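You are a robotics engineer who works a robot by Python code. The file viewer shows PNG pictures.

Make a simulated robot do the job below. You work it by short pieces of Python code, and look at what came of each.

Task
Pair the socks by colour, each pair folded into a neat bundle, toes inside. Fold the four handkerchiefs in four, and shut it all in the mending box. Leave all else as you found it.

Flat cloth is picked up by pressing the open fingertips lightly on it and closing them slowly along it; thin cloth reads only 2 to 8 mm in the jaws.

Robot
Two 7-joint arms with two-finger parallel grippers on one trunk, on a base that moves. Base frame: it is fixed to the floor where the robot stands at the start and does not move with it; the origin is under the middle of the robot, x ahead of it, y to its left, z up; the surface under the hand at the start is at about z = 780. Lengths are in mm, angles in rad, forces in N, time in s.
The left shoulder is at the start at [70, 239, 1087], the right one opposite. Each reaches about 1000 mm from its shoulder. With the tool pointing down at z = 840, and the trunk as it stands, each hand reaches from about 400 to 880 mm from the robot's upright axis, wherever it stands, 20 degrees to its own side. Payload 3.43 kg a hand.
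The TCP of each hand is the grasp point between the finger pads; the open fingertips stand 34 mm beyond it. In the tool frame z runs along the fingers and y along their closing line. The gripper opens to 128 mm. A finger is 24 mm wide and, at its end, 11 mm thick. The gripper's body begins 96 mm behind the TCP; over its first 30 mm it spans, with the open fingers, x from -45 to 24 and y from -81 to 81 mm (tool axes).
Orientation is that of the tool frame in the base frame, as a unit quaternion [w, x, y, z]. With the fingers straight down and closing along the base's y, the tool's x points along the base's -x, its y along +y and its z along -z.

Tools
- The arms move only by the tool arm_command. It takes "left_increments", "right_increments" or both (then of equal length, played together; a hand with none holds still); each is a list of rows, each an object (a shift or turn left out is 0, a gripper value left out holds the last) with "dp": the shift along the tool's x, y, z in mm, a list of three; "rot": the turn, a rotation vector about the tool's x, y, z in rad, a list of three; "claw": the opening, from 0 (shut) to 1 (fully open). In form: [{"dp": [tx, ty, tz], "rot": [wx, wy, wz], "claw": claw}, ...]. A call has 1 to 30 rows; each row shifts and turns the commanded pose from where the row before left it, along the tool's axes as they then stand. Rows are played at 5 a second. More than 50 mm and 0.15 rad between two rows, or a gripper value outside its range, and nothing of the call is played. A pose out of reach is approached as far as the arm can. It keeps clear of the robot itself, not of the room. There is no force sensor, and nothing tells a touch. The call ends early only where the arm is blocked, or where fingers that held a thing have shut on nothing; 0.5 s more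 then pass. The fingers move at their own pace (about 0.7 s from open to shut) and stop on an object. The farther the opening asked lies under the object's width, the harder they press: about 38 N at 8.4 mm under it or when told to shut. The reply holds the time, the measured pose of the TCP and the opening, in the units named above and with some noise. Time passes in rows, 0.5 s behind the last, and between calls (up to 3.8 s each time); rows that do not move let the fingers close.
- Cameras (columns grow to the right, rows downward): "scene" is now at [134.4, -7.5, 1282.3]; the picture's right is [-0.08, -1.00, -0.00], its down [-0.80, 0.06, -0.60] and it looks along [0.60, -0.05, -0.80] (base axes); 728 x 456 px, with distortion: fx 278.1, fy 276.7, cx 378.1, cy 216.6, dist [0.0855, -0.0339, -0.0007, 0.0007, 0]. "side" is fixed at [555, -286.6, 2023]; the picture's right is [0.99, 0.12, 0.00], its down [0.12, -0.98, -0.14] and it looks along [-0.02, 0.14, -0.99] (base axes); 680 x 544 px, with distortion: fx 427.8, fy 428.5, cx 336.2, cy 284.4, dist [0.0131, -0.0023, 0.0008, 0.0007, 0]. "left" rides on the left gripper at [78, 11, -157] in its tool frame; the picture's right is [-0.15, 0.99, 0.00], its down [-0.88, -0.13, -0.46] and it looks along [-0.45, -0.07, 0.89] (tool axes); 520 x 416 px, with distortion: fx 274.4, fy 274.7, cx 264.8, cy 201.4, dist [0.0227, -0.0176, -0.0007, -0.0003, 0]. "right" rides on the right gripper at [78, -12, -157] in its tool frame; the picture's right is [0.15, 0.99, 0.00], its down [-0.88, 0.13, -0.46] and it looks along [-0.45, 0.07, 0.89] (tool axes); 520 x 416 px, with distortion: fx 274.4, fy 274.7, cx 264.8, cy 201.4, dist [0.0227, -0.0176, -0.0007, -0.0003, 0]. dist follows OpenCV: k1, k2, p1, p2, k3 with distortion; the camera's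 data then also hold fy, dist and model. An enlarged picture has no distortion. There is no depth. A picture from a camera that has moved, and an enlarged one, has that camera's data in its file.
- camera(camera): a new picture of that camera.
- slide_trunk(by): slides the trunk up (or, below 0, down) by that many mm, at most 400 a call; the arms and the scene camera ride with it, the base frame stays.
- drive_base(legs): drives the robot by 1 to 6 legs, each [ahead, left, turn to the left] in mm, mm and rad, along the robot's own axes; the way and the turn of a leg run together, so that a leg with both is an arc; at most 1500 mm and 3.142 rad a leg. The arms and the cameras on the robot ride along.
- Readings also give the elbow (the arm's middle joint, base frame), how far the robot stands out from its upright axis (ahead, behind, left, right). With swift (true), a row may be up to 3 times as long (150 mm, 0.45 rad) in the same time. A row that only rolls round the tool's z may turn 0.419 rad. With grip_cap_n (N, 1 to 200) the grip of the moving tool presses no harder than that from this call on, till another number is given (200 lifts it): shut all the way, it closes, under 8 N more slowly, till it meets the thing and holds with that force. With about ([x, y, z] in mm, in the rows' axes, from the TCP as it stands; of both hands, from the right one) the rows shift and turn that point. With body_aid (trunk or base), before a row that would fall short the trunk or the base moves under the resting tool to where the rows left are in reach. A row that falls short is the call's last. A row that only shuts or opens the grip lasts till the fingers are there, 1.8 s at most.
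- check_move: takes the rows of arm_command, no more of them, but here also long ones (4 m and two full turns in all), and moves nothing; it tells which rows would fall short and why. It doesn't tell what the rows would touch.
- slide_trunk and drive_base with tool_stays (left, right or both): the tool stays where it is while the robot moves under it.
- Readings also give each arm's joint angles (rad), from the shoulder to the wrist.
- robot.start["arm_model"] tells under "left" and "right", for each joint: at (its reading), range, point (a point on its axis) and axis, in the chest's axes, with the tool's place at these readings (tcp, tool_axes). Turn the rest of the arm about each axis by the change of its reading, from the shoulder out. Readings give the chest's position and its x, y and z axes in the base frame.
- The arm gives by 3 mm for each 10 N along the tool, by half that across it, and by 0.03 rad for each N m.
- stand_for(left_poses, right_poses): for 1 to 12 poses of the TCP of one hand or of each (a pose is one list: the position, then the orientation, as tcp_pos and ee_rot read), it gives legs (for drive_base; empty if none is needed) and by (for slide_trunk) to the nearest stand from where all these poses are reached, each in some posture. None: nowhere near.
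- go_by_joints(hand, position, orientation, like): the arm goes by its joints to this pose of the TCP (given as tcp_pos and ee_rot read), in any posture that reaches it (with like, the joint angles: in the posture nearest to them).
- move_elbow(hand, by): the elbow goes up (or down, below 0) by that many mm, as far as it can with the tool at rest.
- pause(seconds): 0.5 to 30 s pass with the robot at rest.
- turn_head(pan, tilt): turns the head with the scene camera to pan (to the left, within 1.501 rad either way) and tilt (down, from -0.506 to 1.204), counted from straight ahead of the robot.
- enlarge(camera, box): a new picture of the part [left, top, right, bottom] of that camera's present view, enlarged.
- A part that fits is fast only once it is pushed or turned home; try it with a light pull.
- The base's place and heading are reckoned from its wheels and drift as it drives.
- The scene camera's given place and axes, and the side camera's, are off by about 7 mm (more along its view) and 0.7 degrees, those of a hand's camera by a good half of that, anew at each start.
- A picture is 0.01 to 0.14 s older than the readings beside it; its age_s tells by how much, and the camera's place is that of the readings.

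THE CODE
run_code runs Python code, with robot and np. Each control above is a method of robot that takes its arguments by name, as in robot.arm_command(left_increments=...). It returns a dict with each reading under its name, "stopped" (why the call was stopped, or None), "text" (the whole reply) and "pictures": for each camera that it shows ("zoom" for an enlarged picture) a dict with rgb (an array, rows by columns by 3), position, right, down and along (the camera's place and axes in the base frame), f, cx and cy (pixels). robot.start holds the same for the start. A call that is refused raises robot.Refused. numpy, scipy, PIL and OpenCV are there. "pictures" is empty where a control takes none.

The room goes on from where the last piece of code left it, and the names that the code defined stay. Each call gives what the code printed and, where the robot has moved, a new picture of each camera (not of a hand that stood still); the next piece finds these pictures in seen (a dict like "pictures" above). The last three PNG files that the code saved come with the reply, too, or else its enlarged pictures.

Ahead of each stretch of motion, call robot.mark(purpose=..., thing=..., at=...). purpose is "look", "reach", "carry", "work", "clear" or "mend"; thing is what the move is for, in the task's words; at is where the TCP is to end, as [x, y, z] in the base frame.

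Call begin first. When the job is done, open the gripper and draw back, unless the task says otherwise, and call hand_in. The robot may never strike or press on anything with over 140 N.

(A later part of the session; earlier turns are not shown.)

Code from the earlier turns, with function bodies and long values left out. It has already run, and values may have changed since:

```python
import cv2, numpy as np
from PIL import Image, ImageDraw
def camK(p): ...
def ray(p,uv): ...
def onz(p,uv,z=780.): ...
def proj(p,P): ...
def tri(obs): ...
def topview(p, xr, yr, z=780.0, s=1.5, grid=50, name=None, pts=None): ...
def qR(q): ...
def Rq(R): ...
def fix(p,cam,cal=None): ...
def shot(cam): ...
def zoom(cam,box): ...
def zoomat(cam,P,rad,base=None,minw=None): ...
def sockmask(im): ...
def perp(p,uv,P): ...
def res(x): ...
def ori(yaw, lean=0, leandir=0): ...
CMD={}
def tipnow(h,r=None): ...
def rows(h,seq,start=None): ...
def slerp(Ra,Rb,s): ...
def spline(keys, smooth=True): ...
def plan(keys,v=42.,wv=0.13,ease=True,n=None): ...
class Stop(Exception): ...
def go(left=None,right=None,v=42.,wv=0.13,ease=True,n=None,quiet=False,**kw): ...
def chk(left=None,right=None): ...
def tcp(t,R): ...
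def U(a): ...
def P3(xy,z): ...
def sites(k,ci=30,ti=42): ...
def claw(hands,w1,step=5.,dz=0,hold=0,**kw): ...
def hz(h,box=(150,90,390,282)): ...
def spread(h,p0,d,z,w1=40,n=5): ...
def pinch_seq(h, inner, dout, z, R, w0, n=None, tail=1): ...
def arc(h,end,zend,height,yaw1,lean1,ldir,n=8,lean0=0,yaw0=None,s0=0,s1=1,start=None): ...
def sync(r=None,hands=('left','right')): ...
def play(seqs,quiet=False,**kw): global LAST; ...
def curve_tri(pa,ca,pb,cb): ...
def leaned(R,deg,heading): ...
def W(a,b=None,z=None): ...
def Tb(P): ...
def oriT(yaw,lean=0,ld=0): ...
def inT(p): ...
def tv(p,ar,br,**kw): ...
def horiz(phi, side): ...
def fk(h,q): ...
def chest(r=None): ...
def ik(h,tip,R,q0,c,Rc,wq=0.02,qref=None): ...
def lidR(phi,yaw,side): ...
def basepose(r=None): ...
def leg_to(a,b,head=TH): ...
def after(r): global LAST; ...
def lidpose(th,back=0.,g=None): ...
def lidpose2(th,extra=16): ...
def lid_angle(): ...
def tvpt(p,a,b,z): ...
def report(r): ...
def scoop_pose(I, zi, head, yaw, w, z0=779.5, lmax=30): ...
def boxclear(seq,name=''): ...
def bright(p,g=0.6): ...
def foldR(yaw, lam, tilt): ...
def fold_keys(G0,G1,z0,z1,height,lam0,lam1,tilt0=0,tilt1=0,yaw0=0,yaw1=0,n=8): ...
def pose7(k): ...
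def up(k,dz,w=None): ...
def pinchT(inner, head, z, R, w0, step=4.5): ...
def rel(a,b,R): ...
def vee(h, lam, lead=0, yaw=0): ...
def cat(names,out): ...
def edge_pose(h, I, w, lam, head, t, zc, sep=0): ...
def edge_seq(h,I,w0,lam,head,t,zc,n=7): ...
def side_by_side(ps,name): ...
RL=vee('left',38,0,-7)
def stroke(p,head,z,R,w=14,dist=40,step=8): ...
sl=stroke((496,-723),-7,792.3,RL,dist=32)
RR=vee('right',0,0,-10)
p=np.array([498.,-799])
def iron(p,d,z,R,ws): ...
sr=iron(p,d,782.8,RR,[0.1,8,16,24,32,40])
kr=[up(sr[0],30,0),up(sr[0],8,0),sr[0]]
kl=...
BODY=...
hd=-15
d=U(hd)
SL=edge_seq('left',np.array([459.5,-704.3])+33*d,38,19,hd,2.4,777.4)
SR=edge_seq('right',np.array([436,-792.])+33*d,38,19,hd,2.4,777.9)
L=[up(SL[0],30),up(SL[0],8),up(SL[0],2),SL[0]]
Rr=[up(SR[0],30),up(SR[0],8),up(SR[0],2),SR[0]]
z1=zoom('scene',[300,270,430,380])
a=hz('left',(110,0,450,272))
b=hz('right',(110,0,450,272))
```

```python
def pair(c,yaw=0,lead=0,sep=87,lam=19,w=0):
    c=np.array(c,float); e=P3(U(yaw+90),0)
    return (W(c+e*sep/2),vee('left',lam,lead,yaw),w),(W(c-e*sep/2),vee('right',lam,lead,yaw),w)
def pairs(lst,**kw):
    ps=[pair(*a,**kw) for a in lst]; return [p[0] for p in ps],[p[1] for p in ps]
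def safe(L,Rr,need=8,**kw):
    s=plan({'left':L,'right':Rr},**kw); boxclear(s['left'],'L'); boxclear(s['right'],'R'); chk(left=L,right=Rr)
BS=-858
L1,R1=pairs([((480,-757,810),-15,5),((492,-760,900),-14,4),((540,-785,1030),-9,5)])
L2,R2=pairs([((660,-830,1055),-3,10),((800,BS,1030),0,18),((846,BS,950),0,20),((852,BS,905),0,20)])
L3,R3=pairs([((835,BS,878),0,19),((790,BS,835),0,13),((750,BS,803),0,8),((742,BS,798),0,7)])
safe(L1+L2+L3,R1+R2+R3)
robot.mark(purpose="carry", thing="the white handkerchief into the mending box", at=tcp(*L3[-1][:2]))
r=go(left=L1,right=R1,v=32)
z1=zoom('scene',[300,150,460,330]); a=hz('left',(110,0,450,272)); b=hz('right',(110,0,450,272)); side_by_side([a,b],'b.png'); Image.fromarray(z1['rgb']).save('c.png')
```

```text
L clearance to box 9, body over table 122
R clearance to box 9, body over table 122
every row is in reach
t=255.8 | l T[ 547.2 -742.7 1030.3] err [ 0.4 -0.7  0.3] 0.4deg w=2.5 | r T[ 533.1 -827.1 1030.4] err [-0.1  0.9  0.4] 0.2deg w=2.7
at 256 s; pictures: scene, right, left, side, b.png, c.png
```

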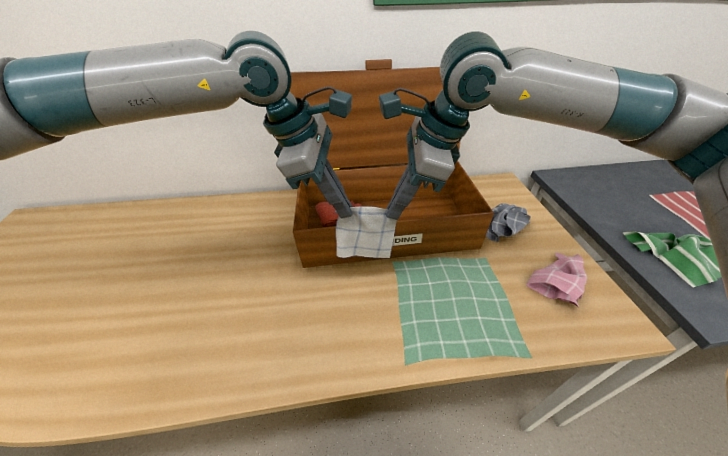

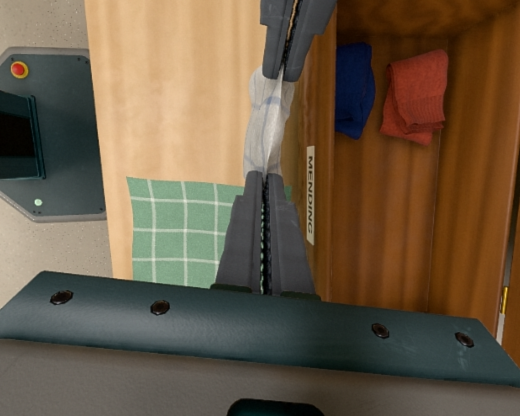

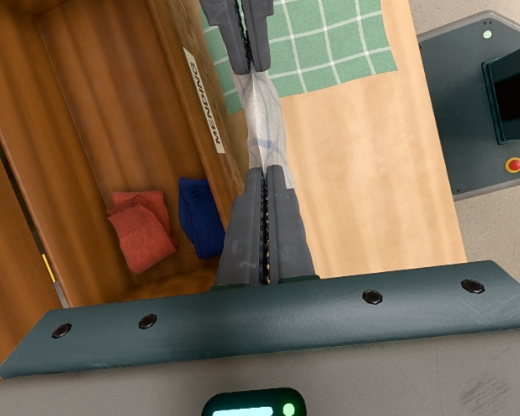

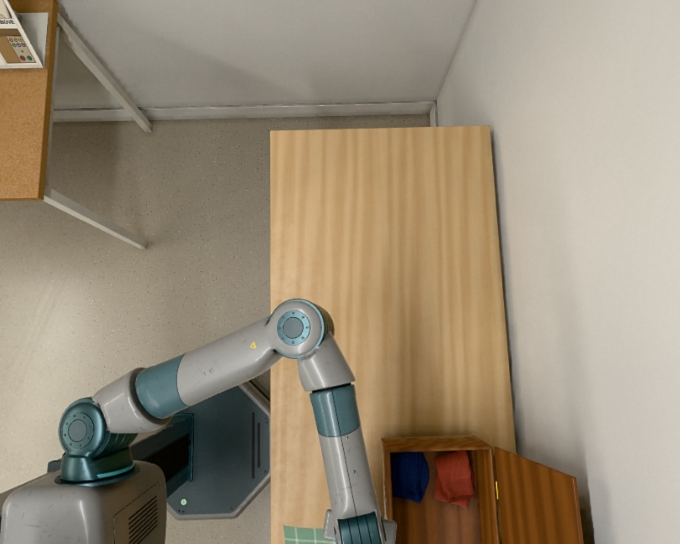

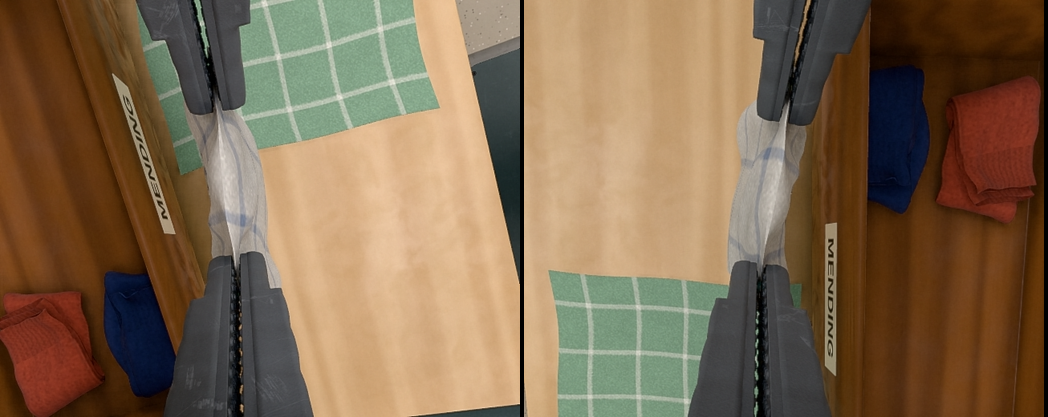

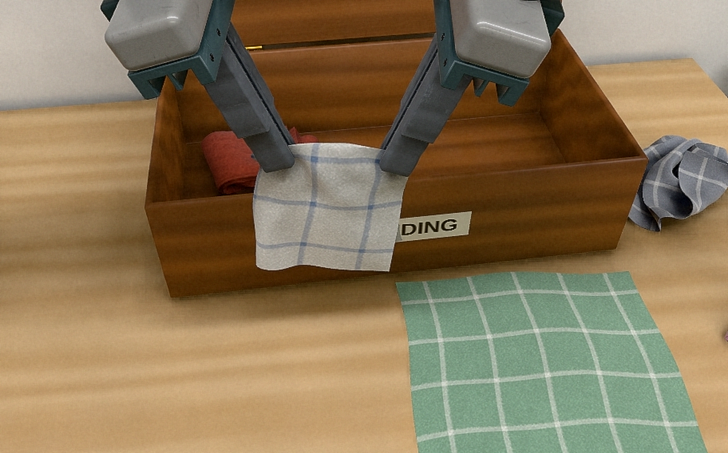

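```python
print(CMD.keys() if hasattr(CMD,'keys') else CMD)
for k in ('left','right'):
    print(k, np.round(Tb(CMD[k][0]),1), CMD[k][2])
print([np.round(Tb(p[0]),1) for p in L2],[np.round(Tb(p[0]),1) for p in R2])
print([np.round(Tb(p[0]),1) for p in L3],[np.round(Tb(p[0]),1) for p in R3])
```

```text
dict_keys(['left', 'right'])
left [ 546.8 -742.  1030. ] 0.0
right [ 533.2 -828.  1030. ] 0.0
[array([ 662.3, -786.6, 1055. ]), array([ 800. , -814.5, 1030. ]), array([ 846. , -814.5,  950. ]), array([ 852. , -814.5,  905. ])] [array([ 657.7, -873.4, 1055. ]), array([ 800. , -901.5, 1030. ]), array([ 846. , -901.5,  950. ]), array([ 852. , -901.5,  905. ])]
[array([ 835. , -814.5,  878. ]), array([ 790. , -814.5,  835. ]), array([ 750. , -814.5,  803. ]), array([ 742. , -814.5,  798. ])] [array([ 835. , -901.5,  878. ]), array([ 790. , -901.5,  835. ]), array([ 750. , -901.5,  803. ]), array([ 742. , -901.5,  798. ])]
at 256 s; pictures: none, as the robot has not moved
```

```python
robot.mark(purpose="carry",thing="white handkerchief",at=[float(x) for x in tcp(L3[-1][0],L3[-1][1])])
go(left=L2,right=R2,v=32)
```

```text
t=260.3 | l T[ 852.1 -814.7  906.1] err [ 0.1 -0.2  1.1] 0.1deg w=2.5 | r T[ 852.3 -900.6  905.6] err [0.3 0.9 0.6] 0.4deg w=2.7
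at 260 s; pictures: scene, right, left, side
```

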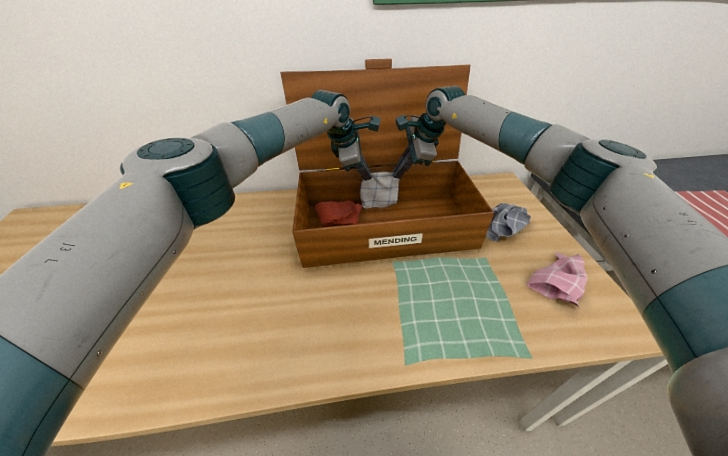

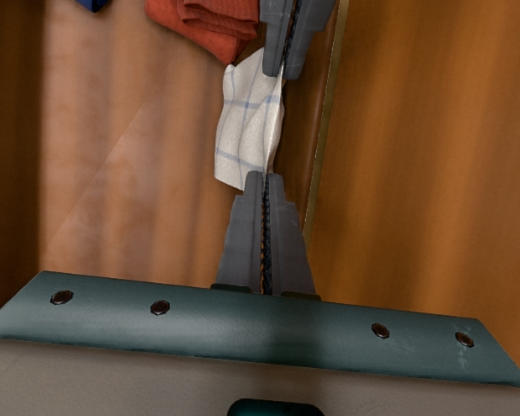

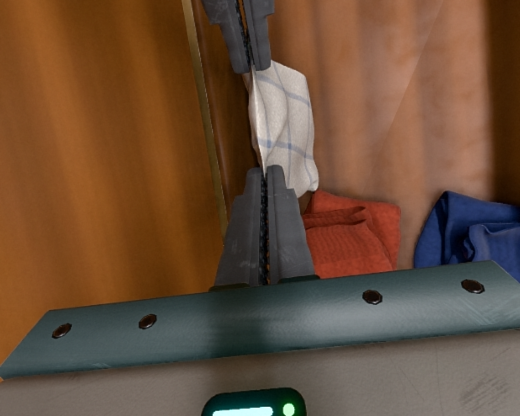

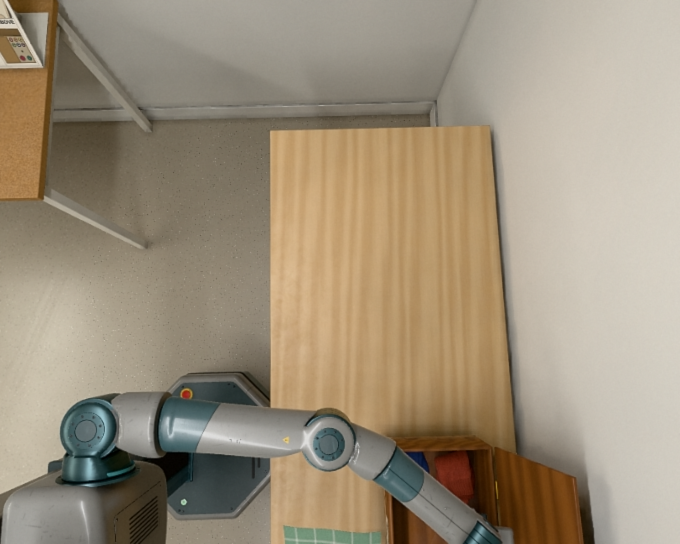

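```python
p1=zoom('scene',[300,150,460,250]); p2=zoom('left',[200,20,400,240]); p3=zoom('right',[150,0,350,220])
side_by_side([p1,p2,p3],'v.png')
```

```text
at 260 s; pictures: v.png
```

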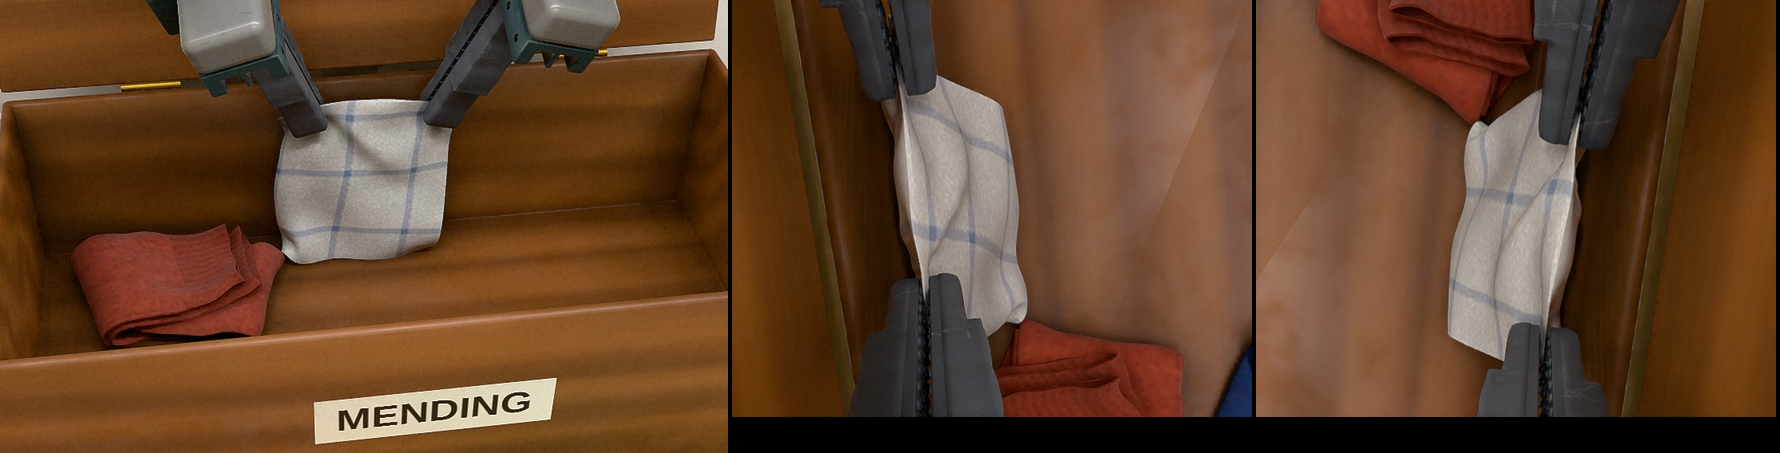

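```python
print(p1['rgb'].shape,p2['rgb'].shape,p3['rgb'].shape)
o2=728; o3=1256
# lower-left corner (near red)
print(np.round(Tb(tri([(p1,(289,263)),(p2,(1022-o2,322)),(p3,(1472-o3,124))])[0] if isinstance(tri([(p1,(289,263)),(p2,(1022-o2,322))]),tuple) else tri([(p1,(289,263)),(p2,(1022-o2,322)),(p3,(1472-o3,124))])),1))
r=tri([(p1,(440,240)),(p2,(1002-o2,103)),(p3,(1449-o3,336))]); print(r, np.round(Tb(r[0] if isinstance(r,tuple) else r),1))
```

```text
(453, 728, 3) (417, 520, 3) (417, 520, 3)
[ 839.3 -791.4  794.4]
(array([ 959.2, -774.6,  805. ]), [1.1, 3.3, 3.2]) [ 836.4 -905.8  805. ]
at 260 s; pictures: none, as the robot has not moved
```

```python
print(BODY.min(0),BODY.max(0))
cands=[((846,-860,893),0,19),((815,-860,888),0,14),((778,-860,868),0,9),((745,-860,832),0,5),((732,-860,798),0,3)]
L3,R3=pairs(cands); safe(L3,R3,v=20)
for a,lead,w in((732,3,0),(728,3,16),(724,1,16),(720,0,16)):
    l,r=pair((a,-860,798),0,lead,w=w); boxclear([l,r],str((a,lead,w)))
```

```text
[ -52.8  -81.  -290. ] [  98.   81. -130.]
L clearance to box 11, body over table 124
R clearance to box 11, body over table 124
every row is in reach
(732, 3, 0) clearance to box 14, body over table 124
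(728, 3, 16) clearance to box 10, body over table 124
(724, 1, 16) clearance to box 11, body over table 125
(720, 0, 16) clearance to box 9, body over table 126
at 260 s; pictures: scene, side
```

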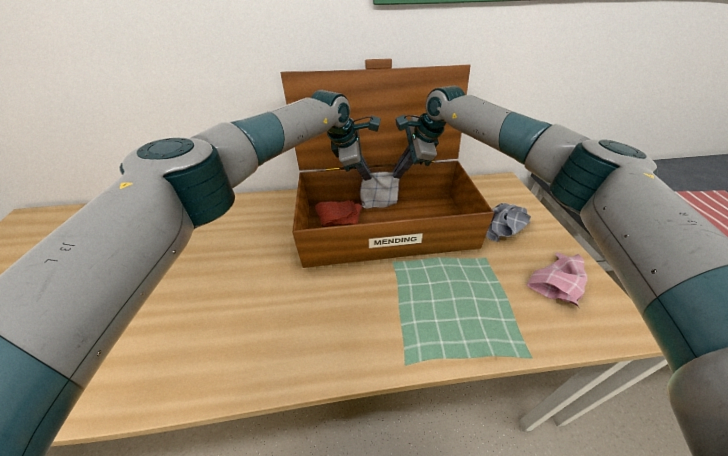

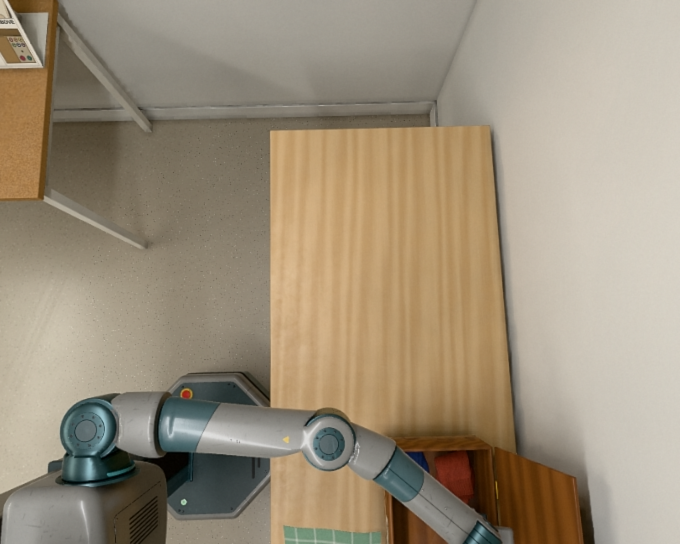

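```python
robot.mark(purpose="carry",thing="white handkerchief",at=[float(x) for x in tcp(L3[-1][0],L3[-1][1])])
go(left=L3,right=R3,v=20)
p2=zoom('left',[130,20,400,240]); p3=zoom('right',[130,20,400,240]); side_by_side([p2,p3],'v.png')
```

```text
t=263.4 | l T[ 731.  -816.6  799.8] err [-1.  -0.1  1.8] 0.2deg w=2.5 | r T[ 731.8 -902.7  799.2] err [-0.2  0.8  1.2] 0.2deg w=2.7
at 263 s; pictures: scene, right, left, side, v.png
```

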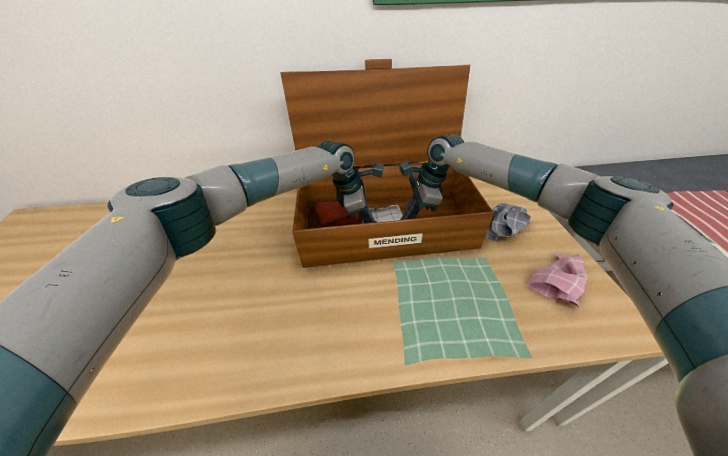

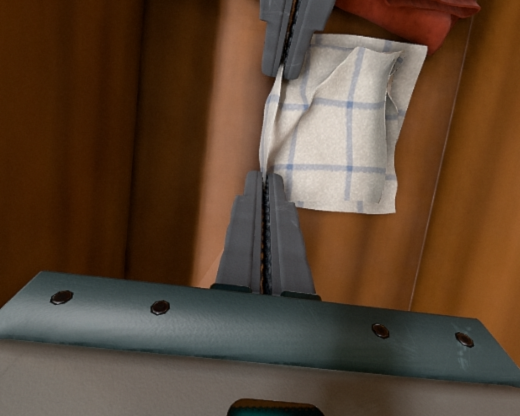

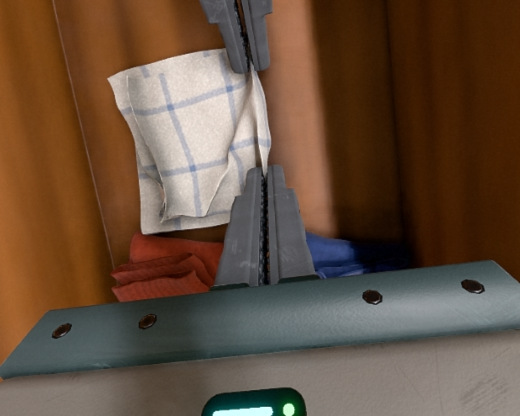

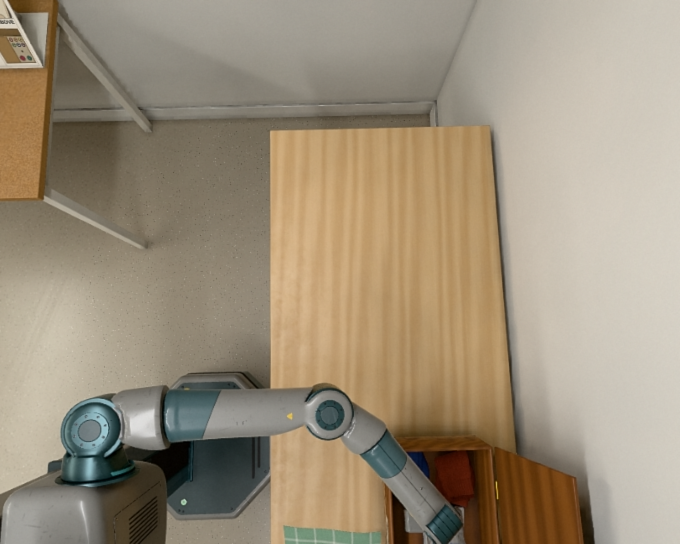

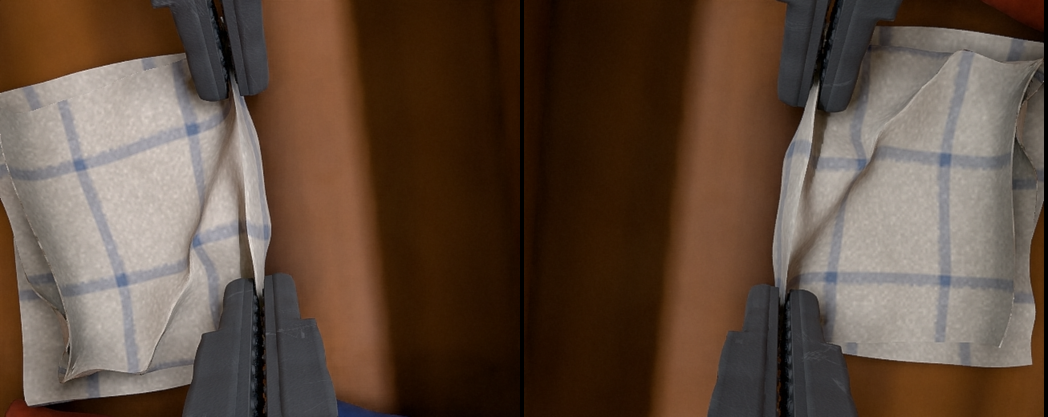

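```python
ks=[((722,-860,798),0,0,87,19,22),((704,-860,801),0,-7,87,19,22),((699,-860,830),0,-7,95,19,24),((692,-860,900),0,-4,125,17,28),((660,-860,965),0,0,150,15,32)]
Lk,Rk=pairs(ks); safe(Lk,Rk,v=20)
```

```text
L clearance to box 8, body over table 125
R clearance to box 8, body over table 125
every row is in reach
at 263 s; pictures: scene, side
```

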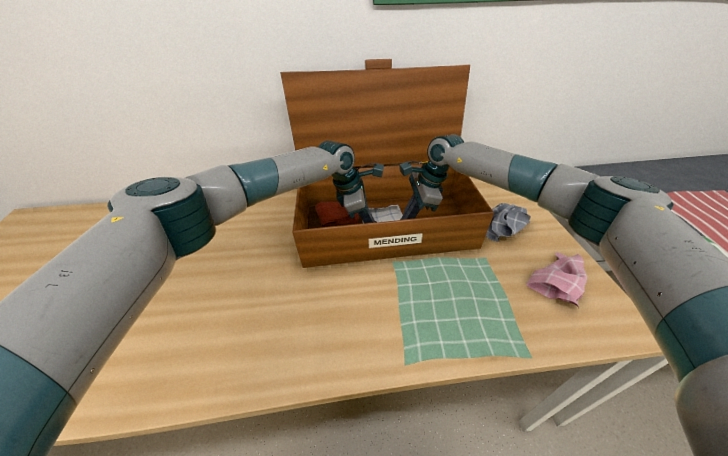

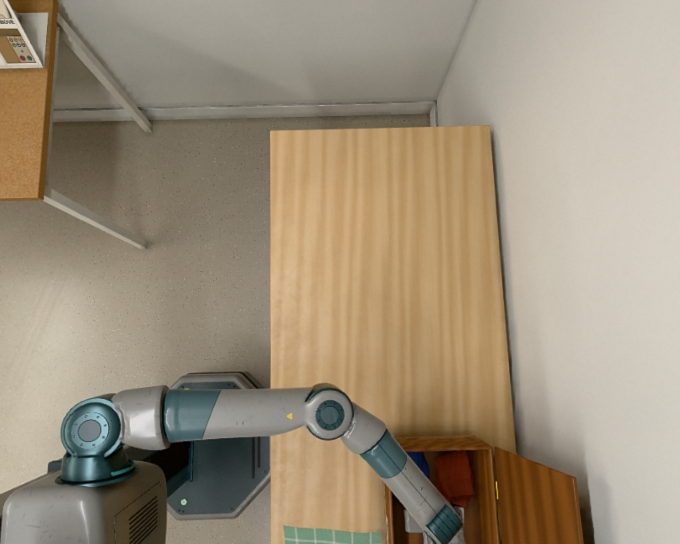

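```python
robot.mark(purpose="clear",thing="white handkerchief",at=[float(x) for x in tcp(Lk[2][0],Lk[2][1])])
s1=plan({'left':Lk[:1],'right':Rk[:1]},n=3)
cm=dict(CMD); CMD['left']=Lk[0]; CMD['right']=Rk[0]
s2=plan({'left':Lk[1:3],'right':Rk[1:3]},v=14)
CMD.update(cm)
play({h:s1[h]+s2[h] for h in s1})
p2=zoom('left',[60,20,360,260]); p3=zoom('right',[170,20,470,260]); side_by_side([p2,p3],'v.png')
```

```text
t=266.3 | l T[ 698.3 -811.9  831.2] err [-0.7  0.6  1.2] 0.2deg w=22.5 | r T[ 699.2 -906.9  831.5] err [0.2 0.6 1.5] 0.4deg w=24.6
at 266 s; pictures: scene, right, left, side, v.png
```

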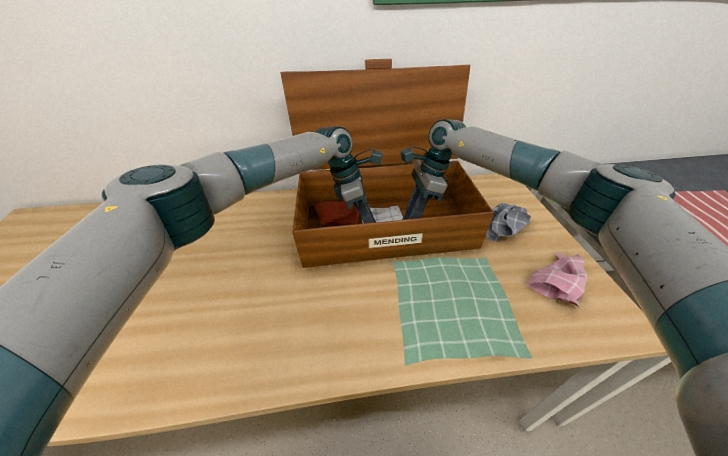

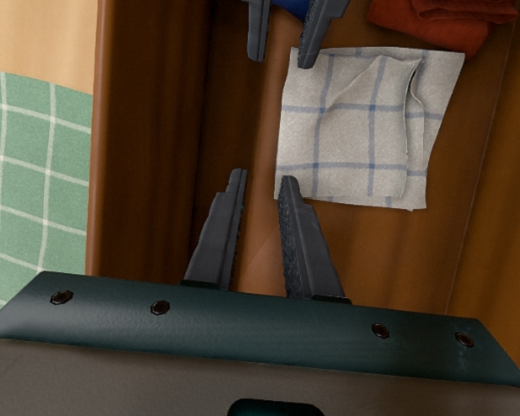

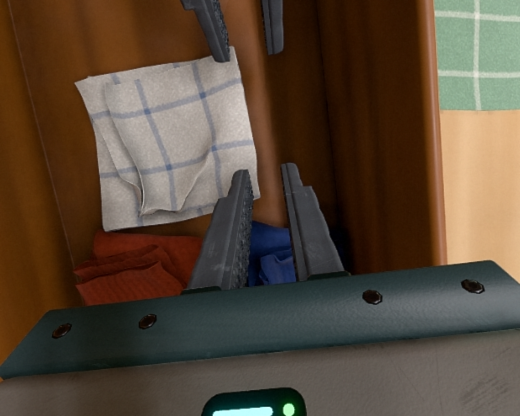

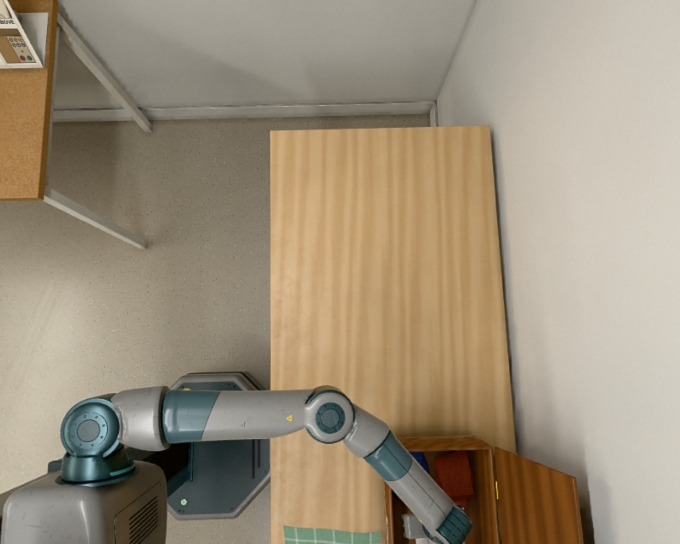

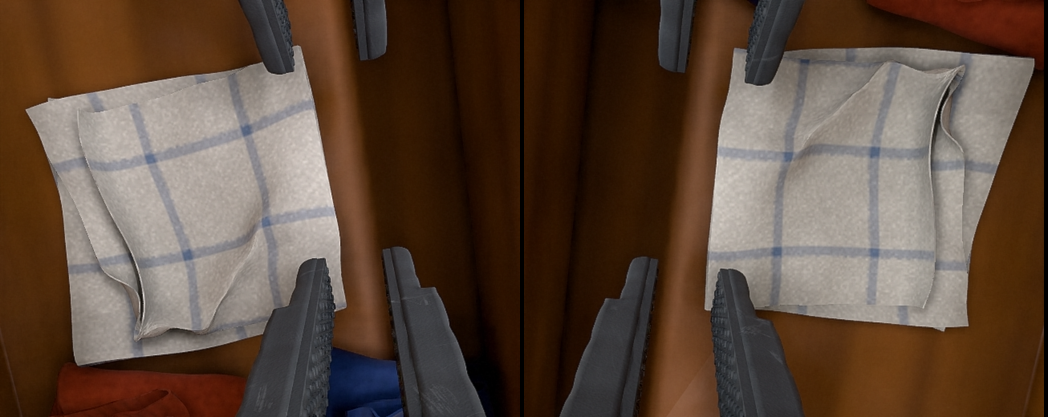

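```python
WL,WR=p2,p3
tv(WL,(680,870),(-950,-770),z=792,s=4,grid=20,name='a.png'); tv(WR,(680,870),(-950,-770),z=792,s=4,grid=20,name='b.png'); cat(['a.png','b.png'],'v.png')
o=524
def T3(a,b):
    r=tri([(WL,a),(WR,(b[0]-o,b[1]))]); return np.round(Tb(r[0]),1),r[1]
for n,a,b in(('bottom far-left',(75,362),(1034,59)),('bottom far-right',(26,108),(968,326)),('2nd far right',(49,98),(944,330)),('top far-right',(79,110),(924,307)),('top far-left',(139,341),(963,66)),('ridge end',(206,330),(888,63)),('fold right',(300,46),(706,310)),('fold left',(344,307),(734,49)),('cross',(267,222),(789,156))):
    print(n,T3(a,b))
```

```text
bottom far-left (array([ 825.9, -792.8,  820.1]), [0.6, 0.6])
bottom far-right (array([ 832.5, -906. ,  801.6]), [1.1, 1.1])
2nd far right (array([ 822.9, -909.8,  799.5]), [1.1, 1.1])
top far-right (array([ 806.6, -899.6,  810.6]), [1.2, 1.2])
top far-left (array([ 799.1, -797.5,  817.1]), [1.3, 1.3])
ridge end (array([ 770.4, -797.2,  810.9]), [1.0, 1.0])
fold right (array([ 708.1, -916.3,  805.8]), [0.7, 0.7])
fold left (array([ 704.4, -798.3,  809.3]), [0.1, 0.1])
cross (array([ 734.4, -841.7,  814.4]), [1.0, 1.0])
at 266 s; pictures: v.png
```

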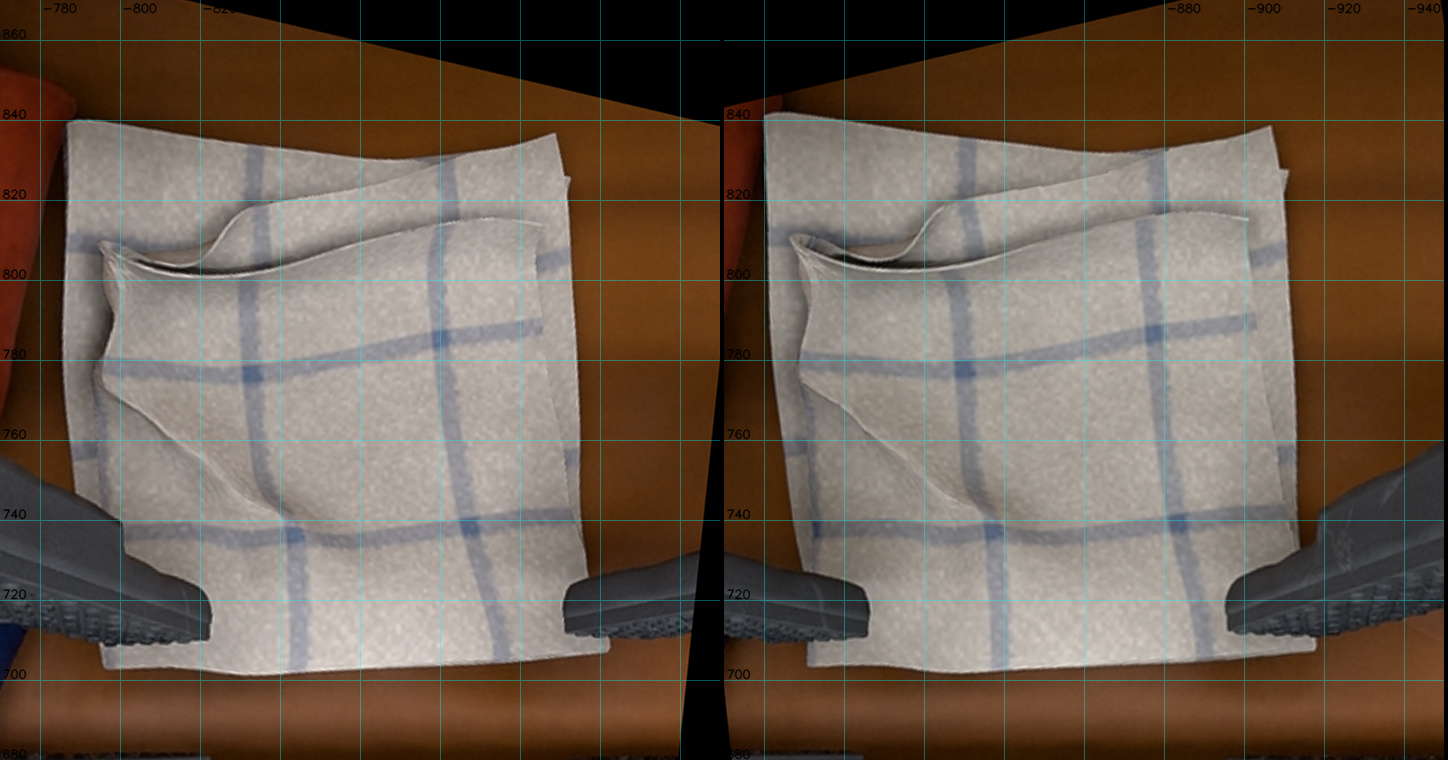

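```python
Rl=vee('left',10,0)
Lq=[(W(745,-812,818),vee('left',15,-2),36),(W(764,-811,803),Rl,42),(W(765,-811,793.5),Rl,42)]
Rq=[(W(699,-925,880),vee('right',19,-4),28),(W(690,-950,930),vee('right',19,-2),30),(W(670,-975,962),vee('right',17,0),32)]
s=plan({'left':Lq,'right':Rq},v=30); boxclear(s['left'],'L'); boxclear(s['right'],'R')
print(chk(left=Lq,right=Rq))
robot.mark(purpose="reach",thing="white handkerchief",at=[float(x) for x in tcp(Lq[-1][0],Lq[-1][1])])
play(s)
p2=zoom('left',[130,60,400,260]); side_by_side([p2],'v.png')
```

```text
L clearance to box 26, body over table 134
R clearance to box 34, body over table 167
every row is in reach
None
t=268.8 | l T[ 768.2 -811.7  793.4] err [ 3.2 -0.7 -0.1] 0.2deg w=40.5 | r T[ 669.2 -973.6  963.5] err [-0.8  1.4  1.5] 0.3deg w=30.7
at 269 s; pictures: scene, right, left, side, v.png
```

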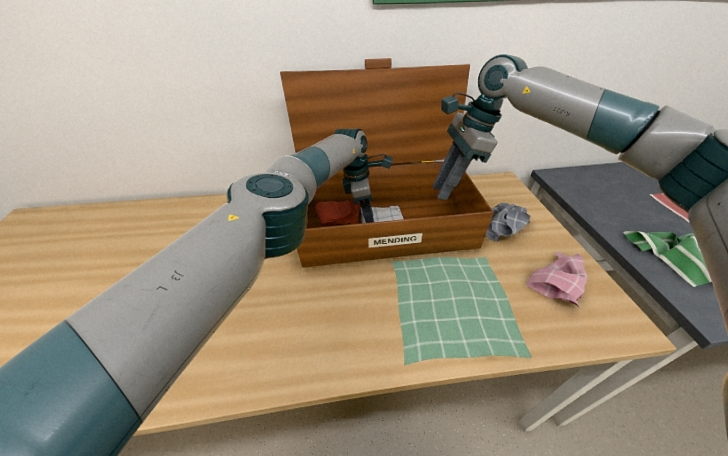

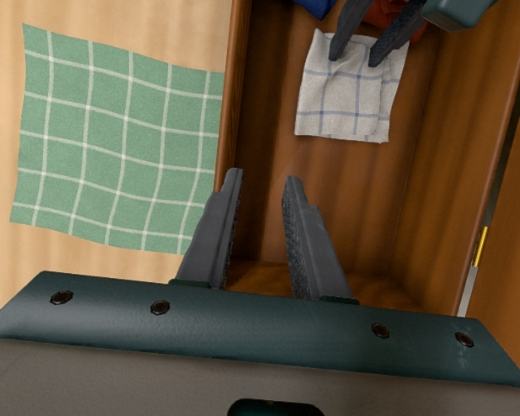

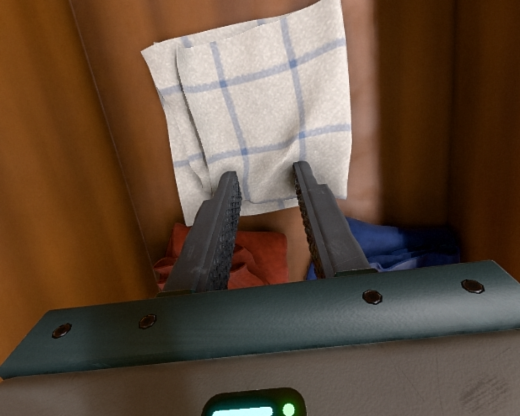

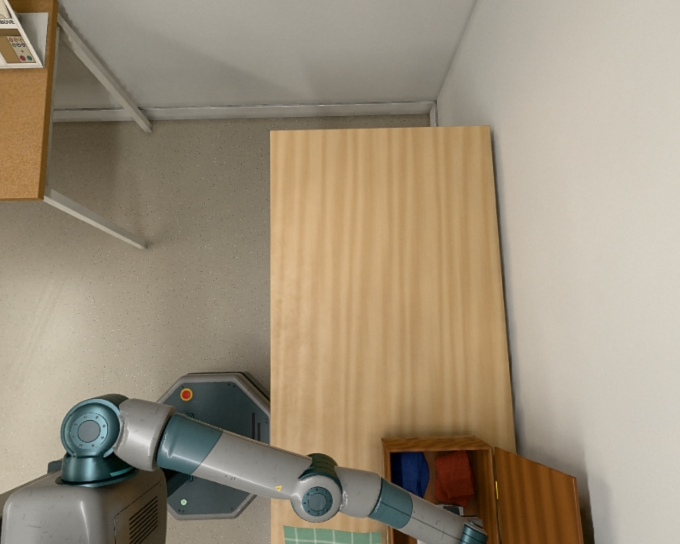

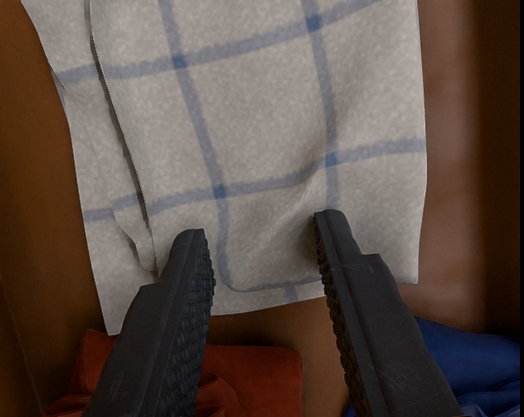

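```python
p3=zoom('right',[280,10,430,160]); side_by_side([p2,p3],'v.png'); print(p2['rgb'].shape,p3['rgb'].shape)
```

```text
(417, 520, 3) (417, 520, 3)
at 269 s; pictures: v.png
```

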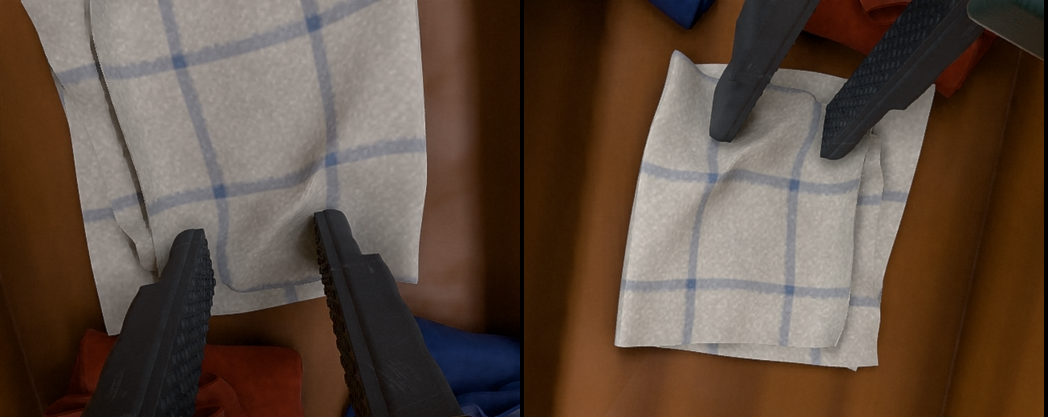

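```python
WL,WR=p2,p3
for n,a,b in(('x1',(220,191),(794,185)),('x2',(331,160),(712,178)),('x3',(180,62),(791,290)),('x4',(314,22),(691,285)),('nearleft',(418,284),(674,51)),('farleft',(109,335),(935,85)),('tip near',(315,213),(725,142)),('tip far',(203,230),(822,157))):
    print(n,T3(a,b))
```

```text
x1 (array([ 778.9, -836.3,  801.1]), [0.4, 0.4])
x2 (array([ 739.5, -841.7,  809.3]), [0.7, 0.7])
x3 (array([ 785.9, -880.9,  800.4]), [0.6, 0.6])
x4 (array([ 739.7, -885.8,  800.4]), [0.2, 0.2])
nearleft (array([ 713.8, -794.3,  810. ]), [0.9, 0.9])
farleft (array([ 819.4, -798.9,  831.5]), [0.2, 0.2])
tip near (array([ 745.8, -822.1,  795.9]), [1.2, 1.2])
tip far (array([ 786.6, -824.8,  807.9]), [0.0, 0.0])
at 269 s; pictures: none, as the robot has not moved
```

```python
robot.mark(purpose="work",thing="white handkerchief",at=[float(x) for x in tcp(W(777,-811,791.5),Rl)])
s=[(W(765,-811,791.5),Rl,42)]+[(W(744+w/2,-811,791.5),Rl,w) for w in(47,52,57,62,66)]
play({'left':s})
p2=zoom('left',[110,20,400,260]); p3=zoom('right',[280,10,430,160]); side_by_side([p2,p3],'v.png')
```

```text
>> left hand out of reach, approached as far as the arm can: row 3 (row 3: the arm is stretched; short by 5.0 mm and 0.0 rad)
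t=269.5 | l T[ 769.  -810.9  792.8] err [-8.   0.1  1.3] 0.2deg w=52.1 | r T[ 669.1 -973.8  963.6] err [-0.9  1.2  1.6] 0.5deg w=30.7 
Traceback (most recent call last):
  File "code108", line 3, in <module>
    play({'left':s})
    ~~~~^^^^^^^^^^^^
  File "code29", line 19, in play
    report(r); sync(r,tuple(seqs)); raise Stop(r['stopped'] or 'out of reach')
                                    ^^^^^^^^^^^^^^^^^^^^^^^^^^^^^^^^^^^^^^^^^^
Stop: out of reach
at 269 s; pictures: scene, left, side
```

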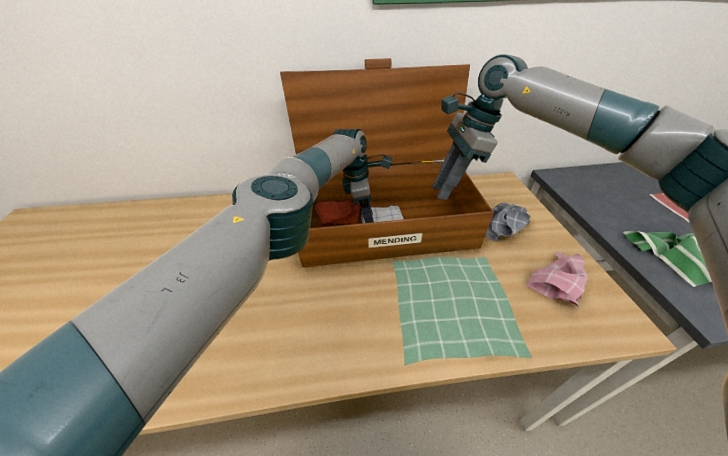

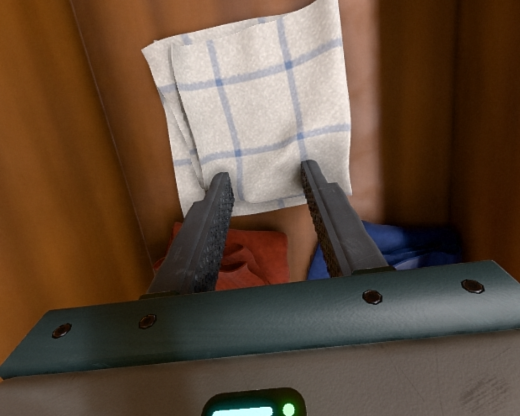

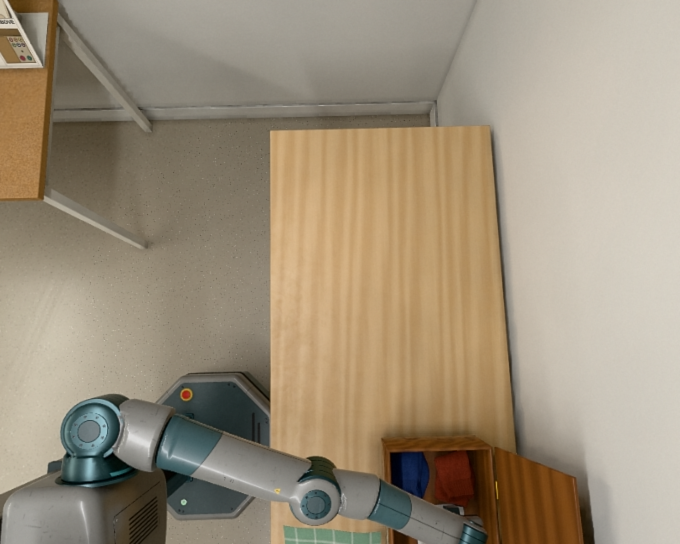

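```python
print(np.round(Tb(CMD['left'][0]),1),CMD['left'][2])
p2=zoom('left',[110,0,400,240]); p3=zoom('right',[280,10,430,160]); side_by_side([p2,p3],'v.png')
```

```text
[ 769.7 -811.6  792. ] 66
at 270 s; pictures: v.png
```

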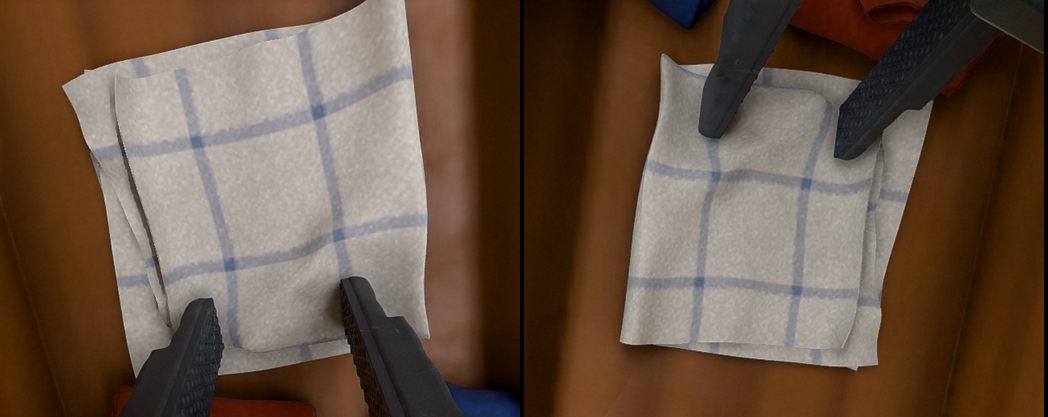

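```python
ps=shot('scene'); pz=zoom('scene',[370,235,560,380]); pr=zoom('right',[0,10,240,270])
tv(pz,(320,640),(-1130,-810),z=780.5,s=2.2,grid=50,name='a.png'); tv(pr,(320,640),(-1130,-810),z=780.5,s=2.2,grid=50,name='b.png'); cat(['a.png','b.png'],'v.png')
```

```text
at 270 s; pictures: v.png
```

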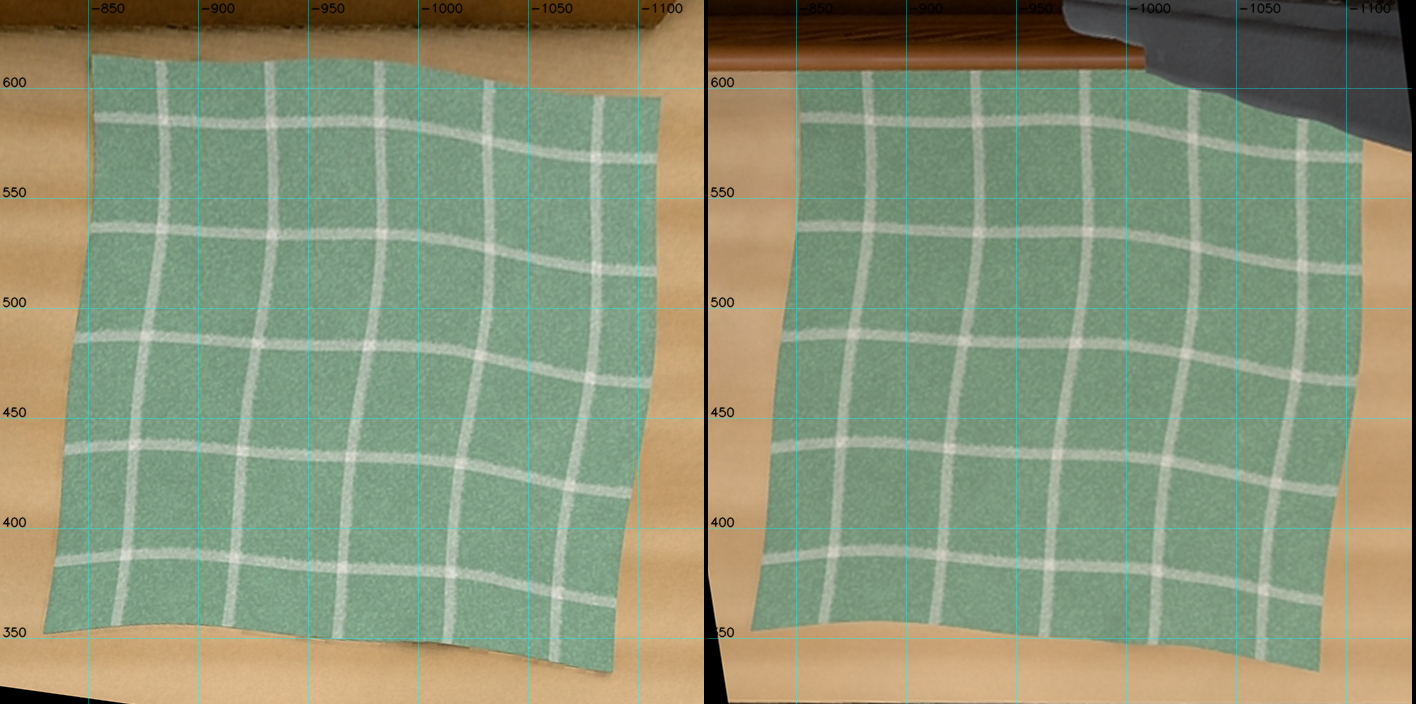

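```python
t,R,w=CMD['left']; CMD['left']=(t,R,52.)
GF=np.array([568,-987.5]); GN=np.array([380,-970.]); Rg=oriT(-5)
sp=[(t+[0,0,-0.3],R,57),(t+[0,0,-0.6],R,62)]
cm=dict(CMD); CMD['left']=sp[-1]
Lq=[(W(764,-812,825),vee('left',10,0),62),(W(745,-818,900),vee('left',8,0),52),(W(690,-850,960),oriT(70,4,-90),44),(W(590,-925,965),oriT(25),38),(W(556,-980,890),oriT(-3),36),(W(P3(GF,800)),Rg,36)]
Rq=[(W(640,-980,965),vee('right',15,0,5),32),(W(565,-990,960),oriT(-65,10,90),34),(W(470,-995,945),oriT(-40,4,90),36),(W(390,-985,910),oriT(-15),36),(W(372,-973,860),oriT(-5),36),(W(P3(GN,800)),Rg,36)]
s=plan({'left':Lq,'right':Rq}); boxclear(s['left'],'L'); boxclear(s['right'],'R'); print(len(s['left']))
def handgap(sl,sr):
    from scipy.spatial import cKDTree
    best=1e9
    def cloud(t,R,w):
        pts=[[x,y,z] for x in np.linspace(-45,24,4) for y in np.linspace(-81,81,8) for z in(-130,-160)]+[[x,y,z] for x in np.linspace(-53,45,5) for y in np.linspace(-55,55,6) for z in(-180,-220,-260,-300)]+[[x,y,z] for x in(50,75,98) for y in(-35,0,35) for z in(-175,-200,-225)]+[[x,sg*((w or 0)/2+11),z] for x in(-12,12) for sg in(-1,1) for z in np.linspace(0,-130,8)]
        return np.array(t)+np.array(pts)@R.T
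    for a,b in zip(sl,sr):
        best=min(best,cKDTree(cloud(*a)).query(cloud(*b))[0].min())
    print('hand gap %.0f'%best)
handgap(s['left'],s['right'])
CMD.update(cm); chk(left=Lq+[(W(P3(GF,779)),Rg,36),(W(P3(GF+[-15,0],925)),Rg,0),(W(555,-840,785),oriT(0),0)],right=Rq+[(W(P3(GN,779)),Rg,36),(W(P3(GN+[-15,0],925)),Rg,0),(W(366,-840,785),oriT(0),0)])
```

```text
L clearance to box 11, body over table 150
R clearance to box 40, body over table 150
21
hand gap 27
every row is in reach
at 270 s; pictures: scene, side
```

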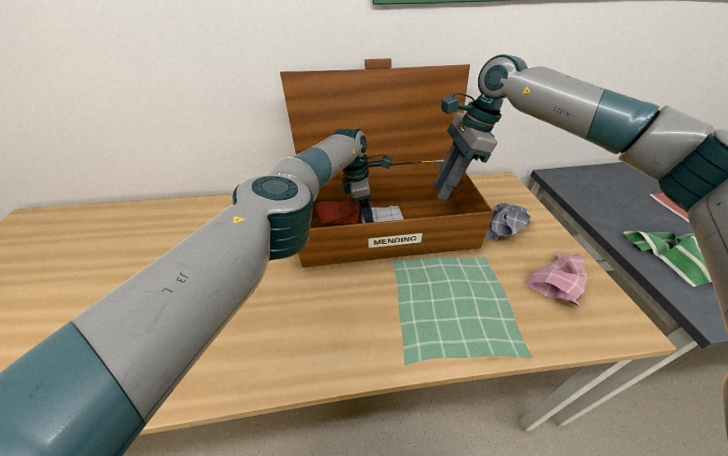

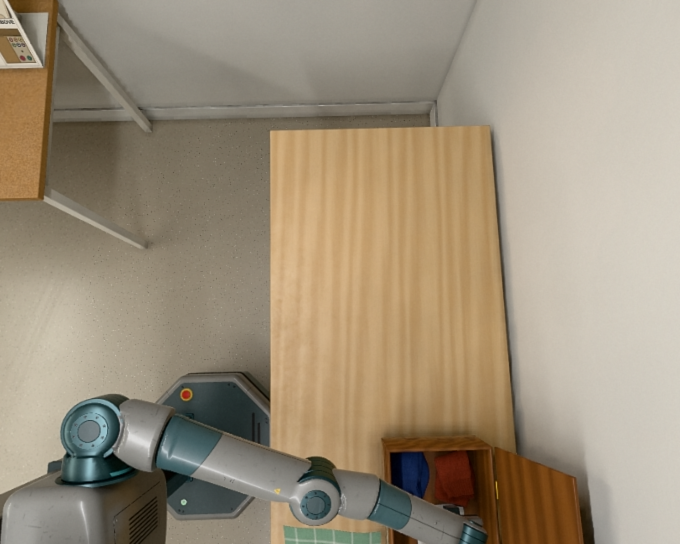

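```python
play({'left':sp},quiet=True)
robot.mark(purpose="clear",thing="white handkerchief",at=[float(x) for x in tcp(Lq[1][0],Lq[1][1])])
go(left=Lq[:2],right=Rq[:2])
p2=zoom('left',[140,60,400,280]); tv(p2,(680,870),(-950,-770),z=795,s=3,grid=20,name='v.png')
```

```text
t=272.1 | l T[ 741.2 -816.2  899.8] err [-3.8  1.8 -0.2] 0.2deg w=51.5 | r T[ 564.9 -988.6  961.4] err [-0.1  1.4  1.4] 0.3deg w=33.7
at 272 s; pictures: scene, right, left, side, v.png
```

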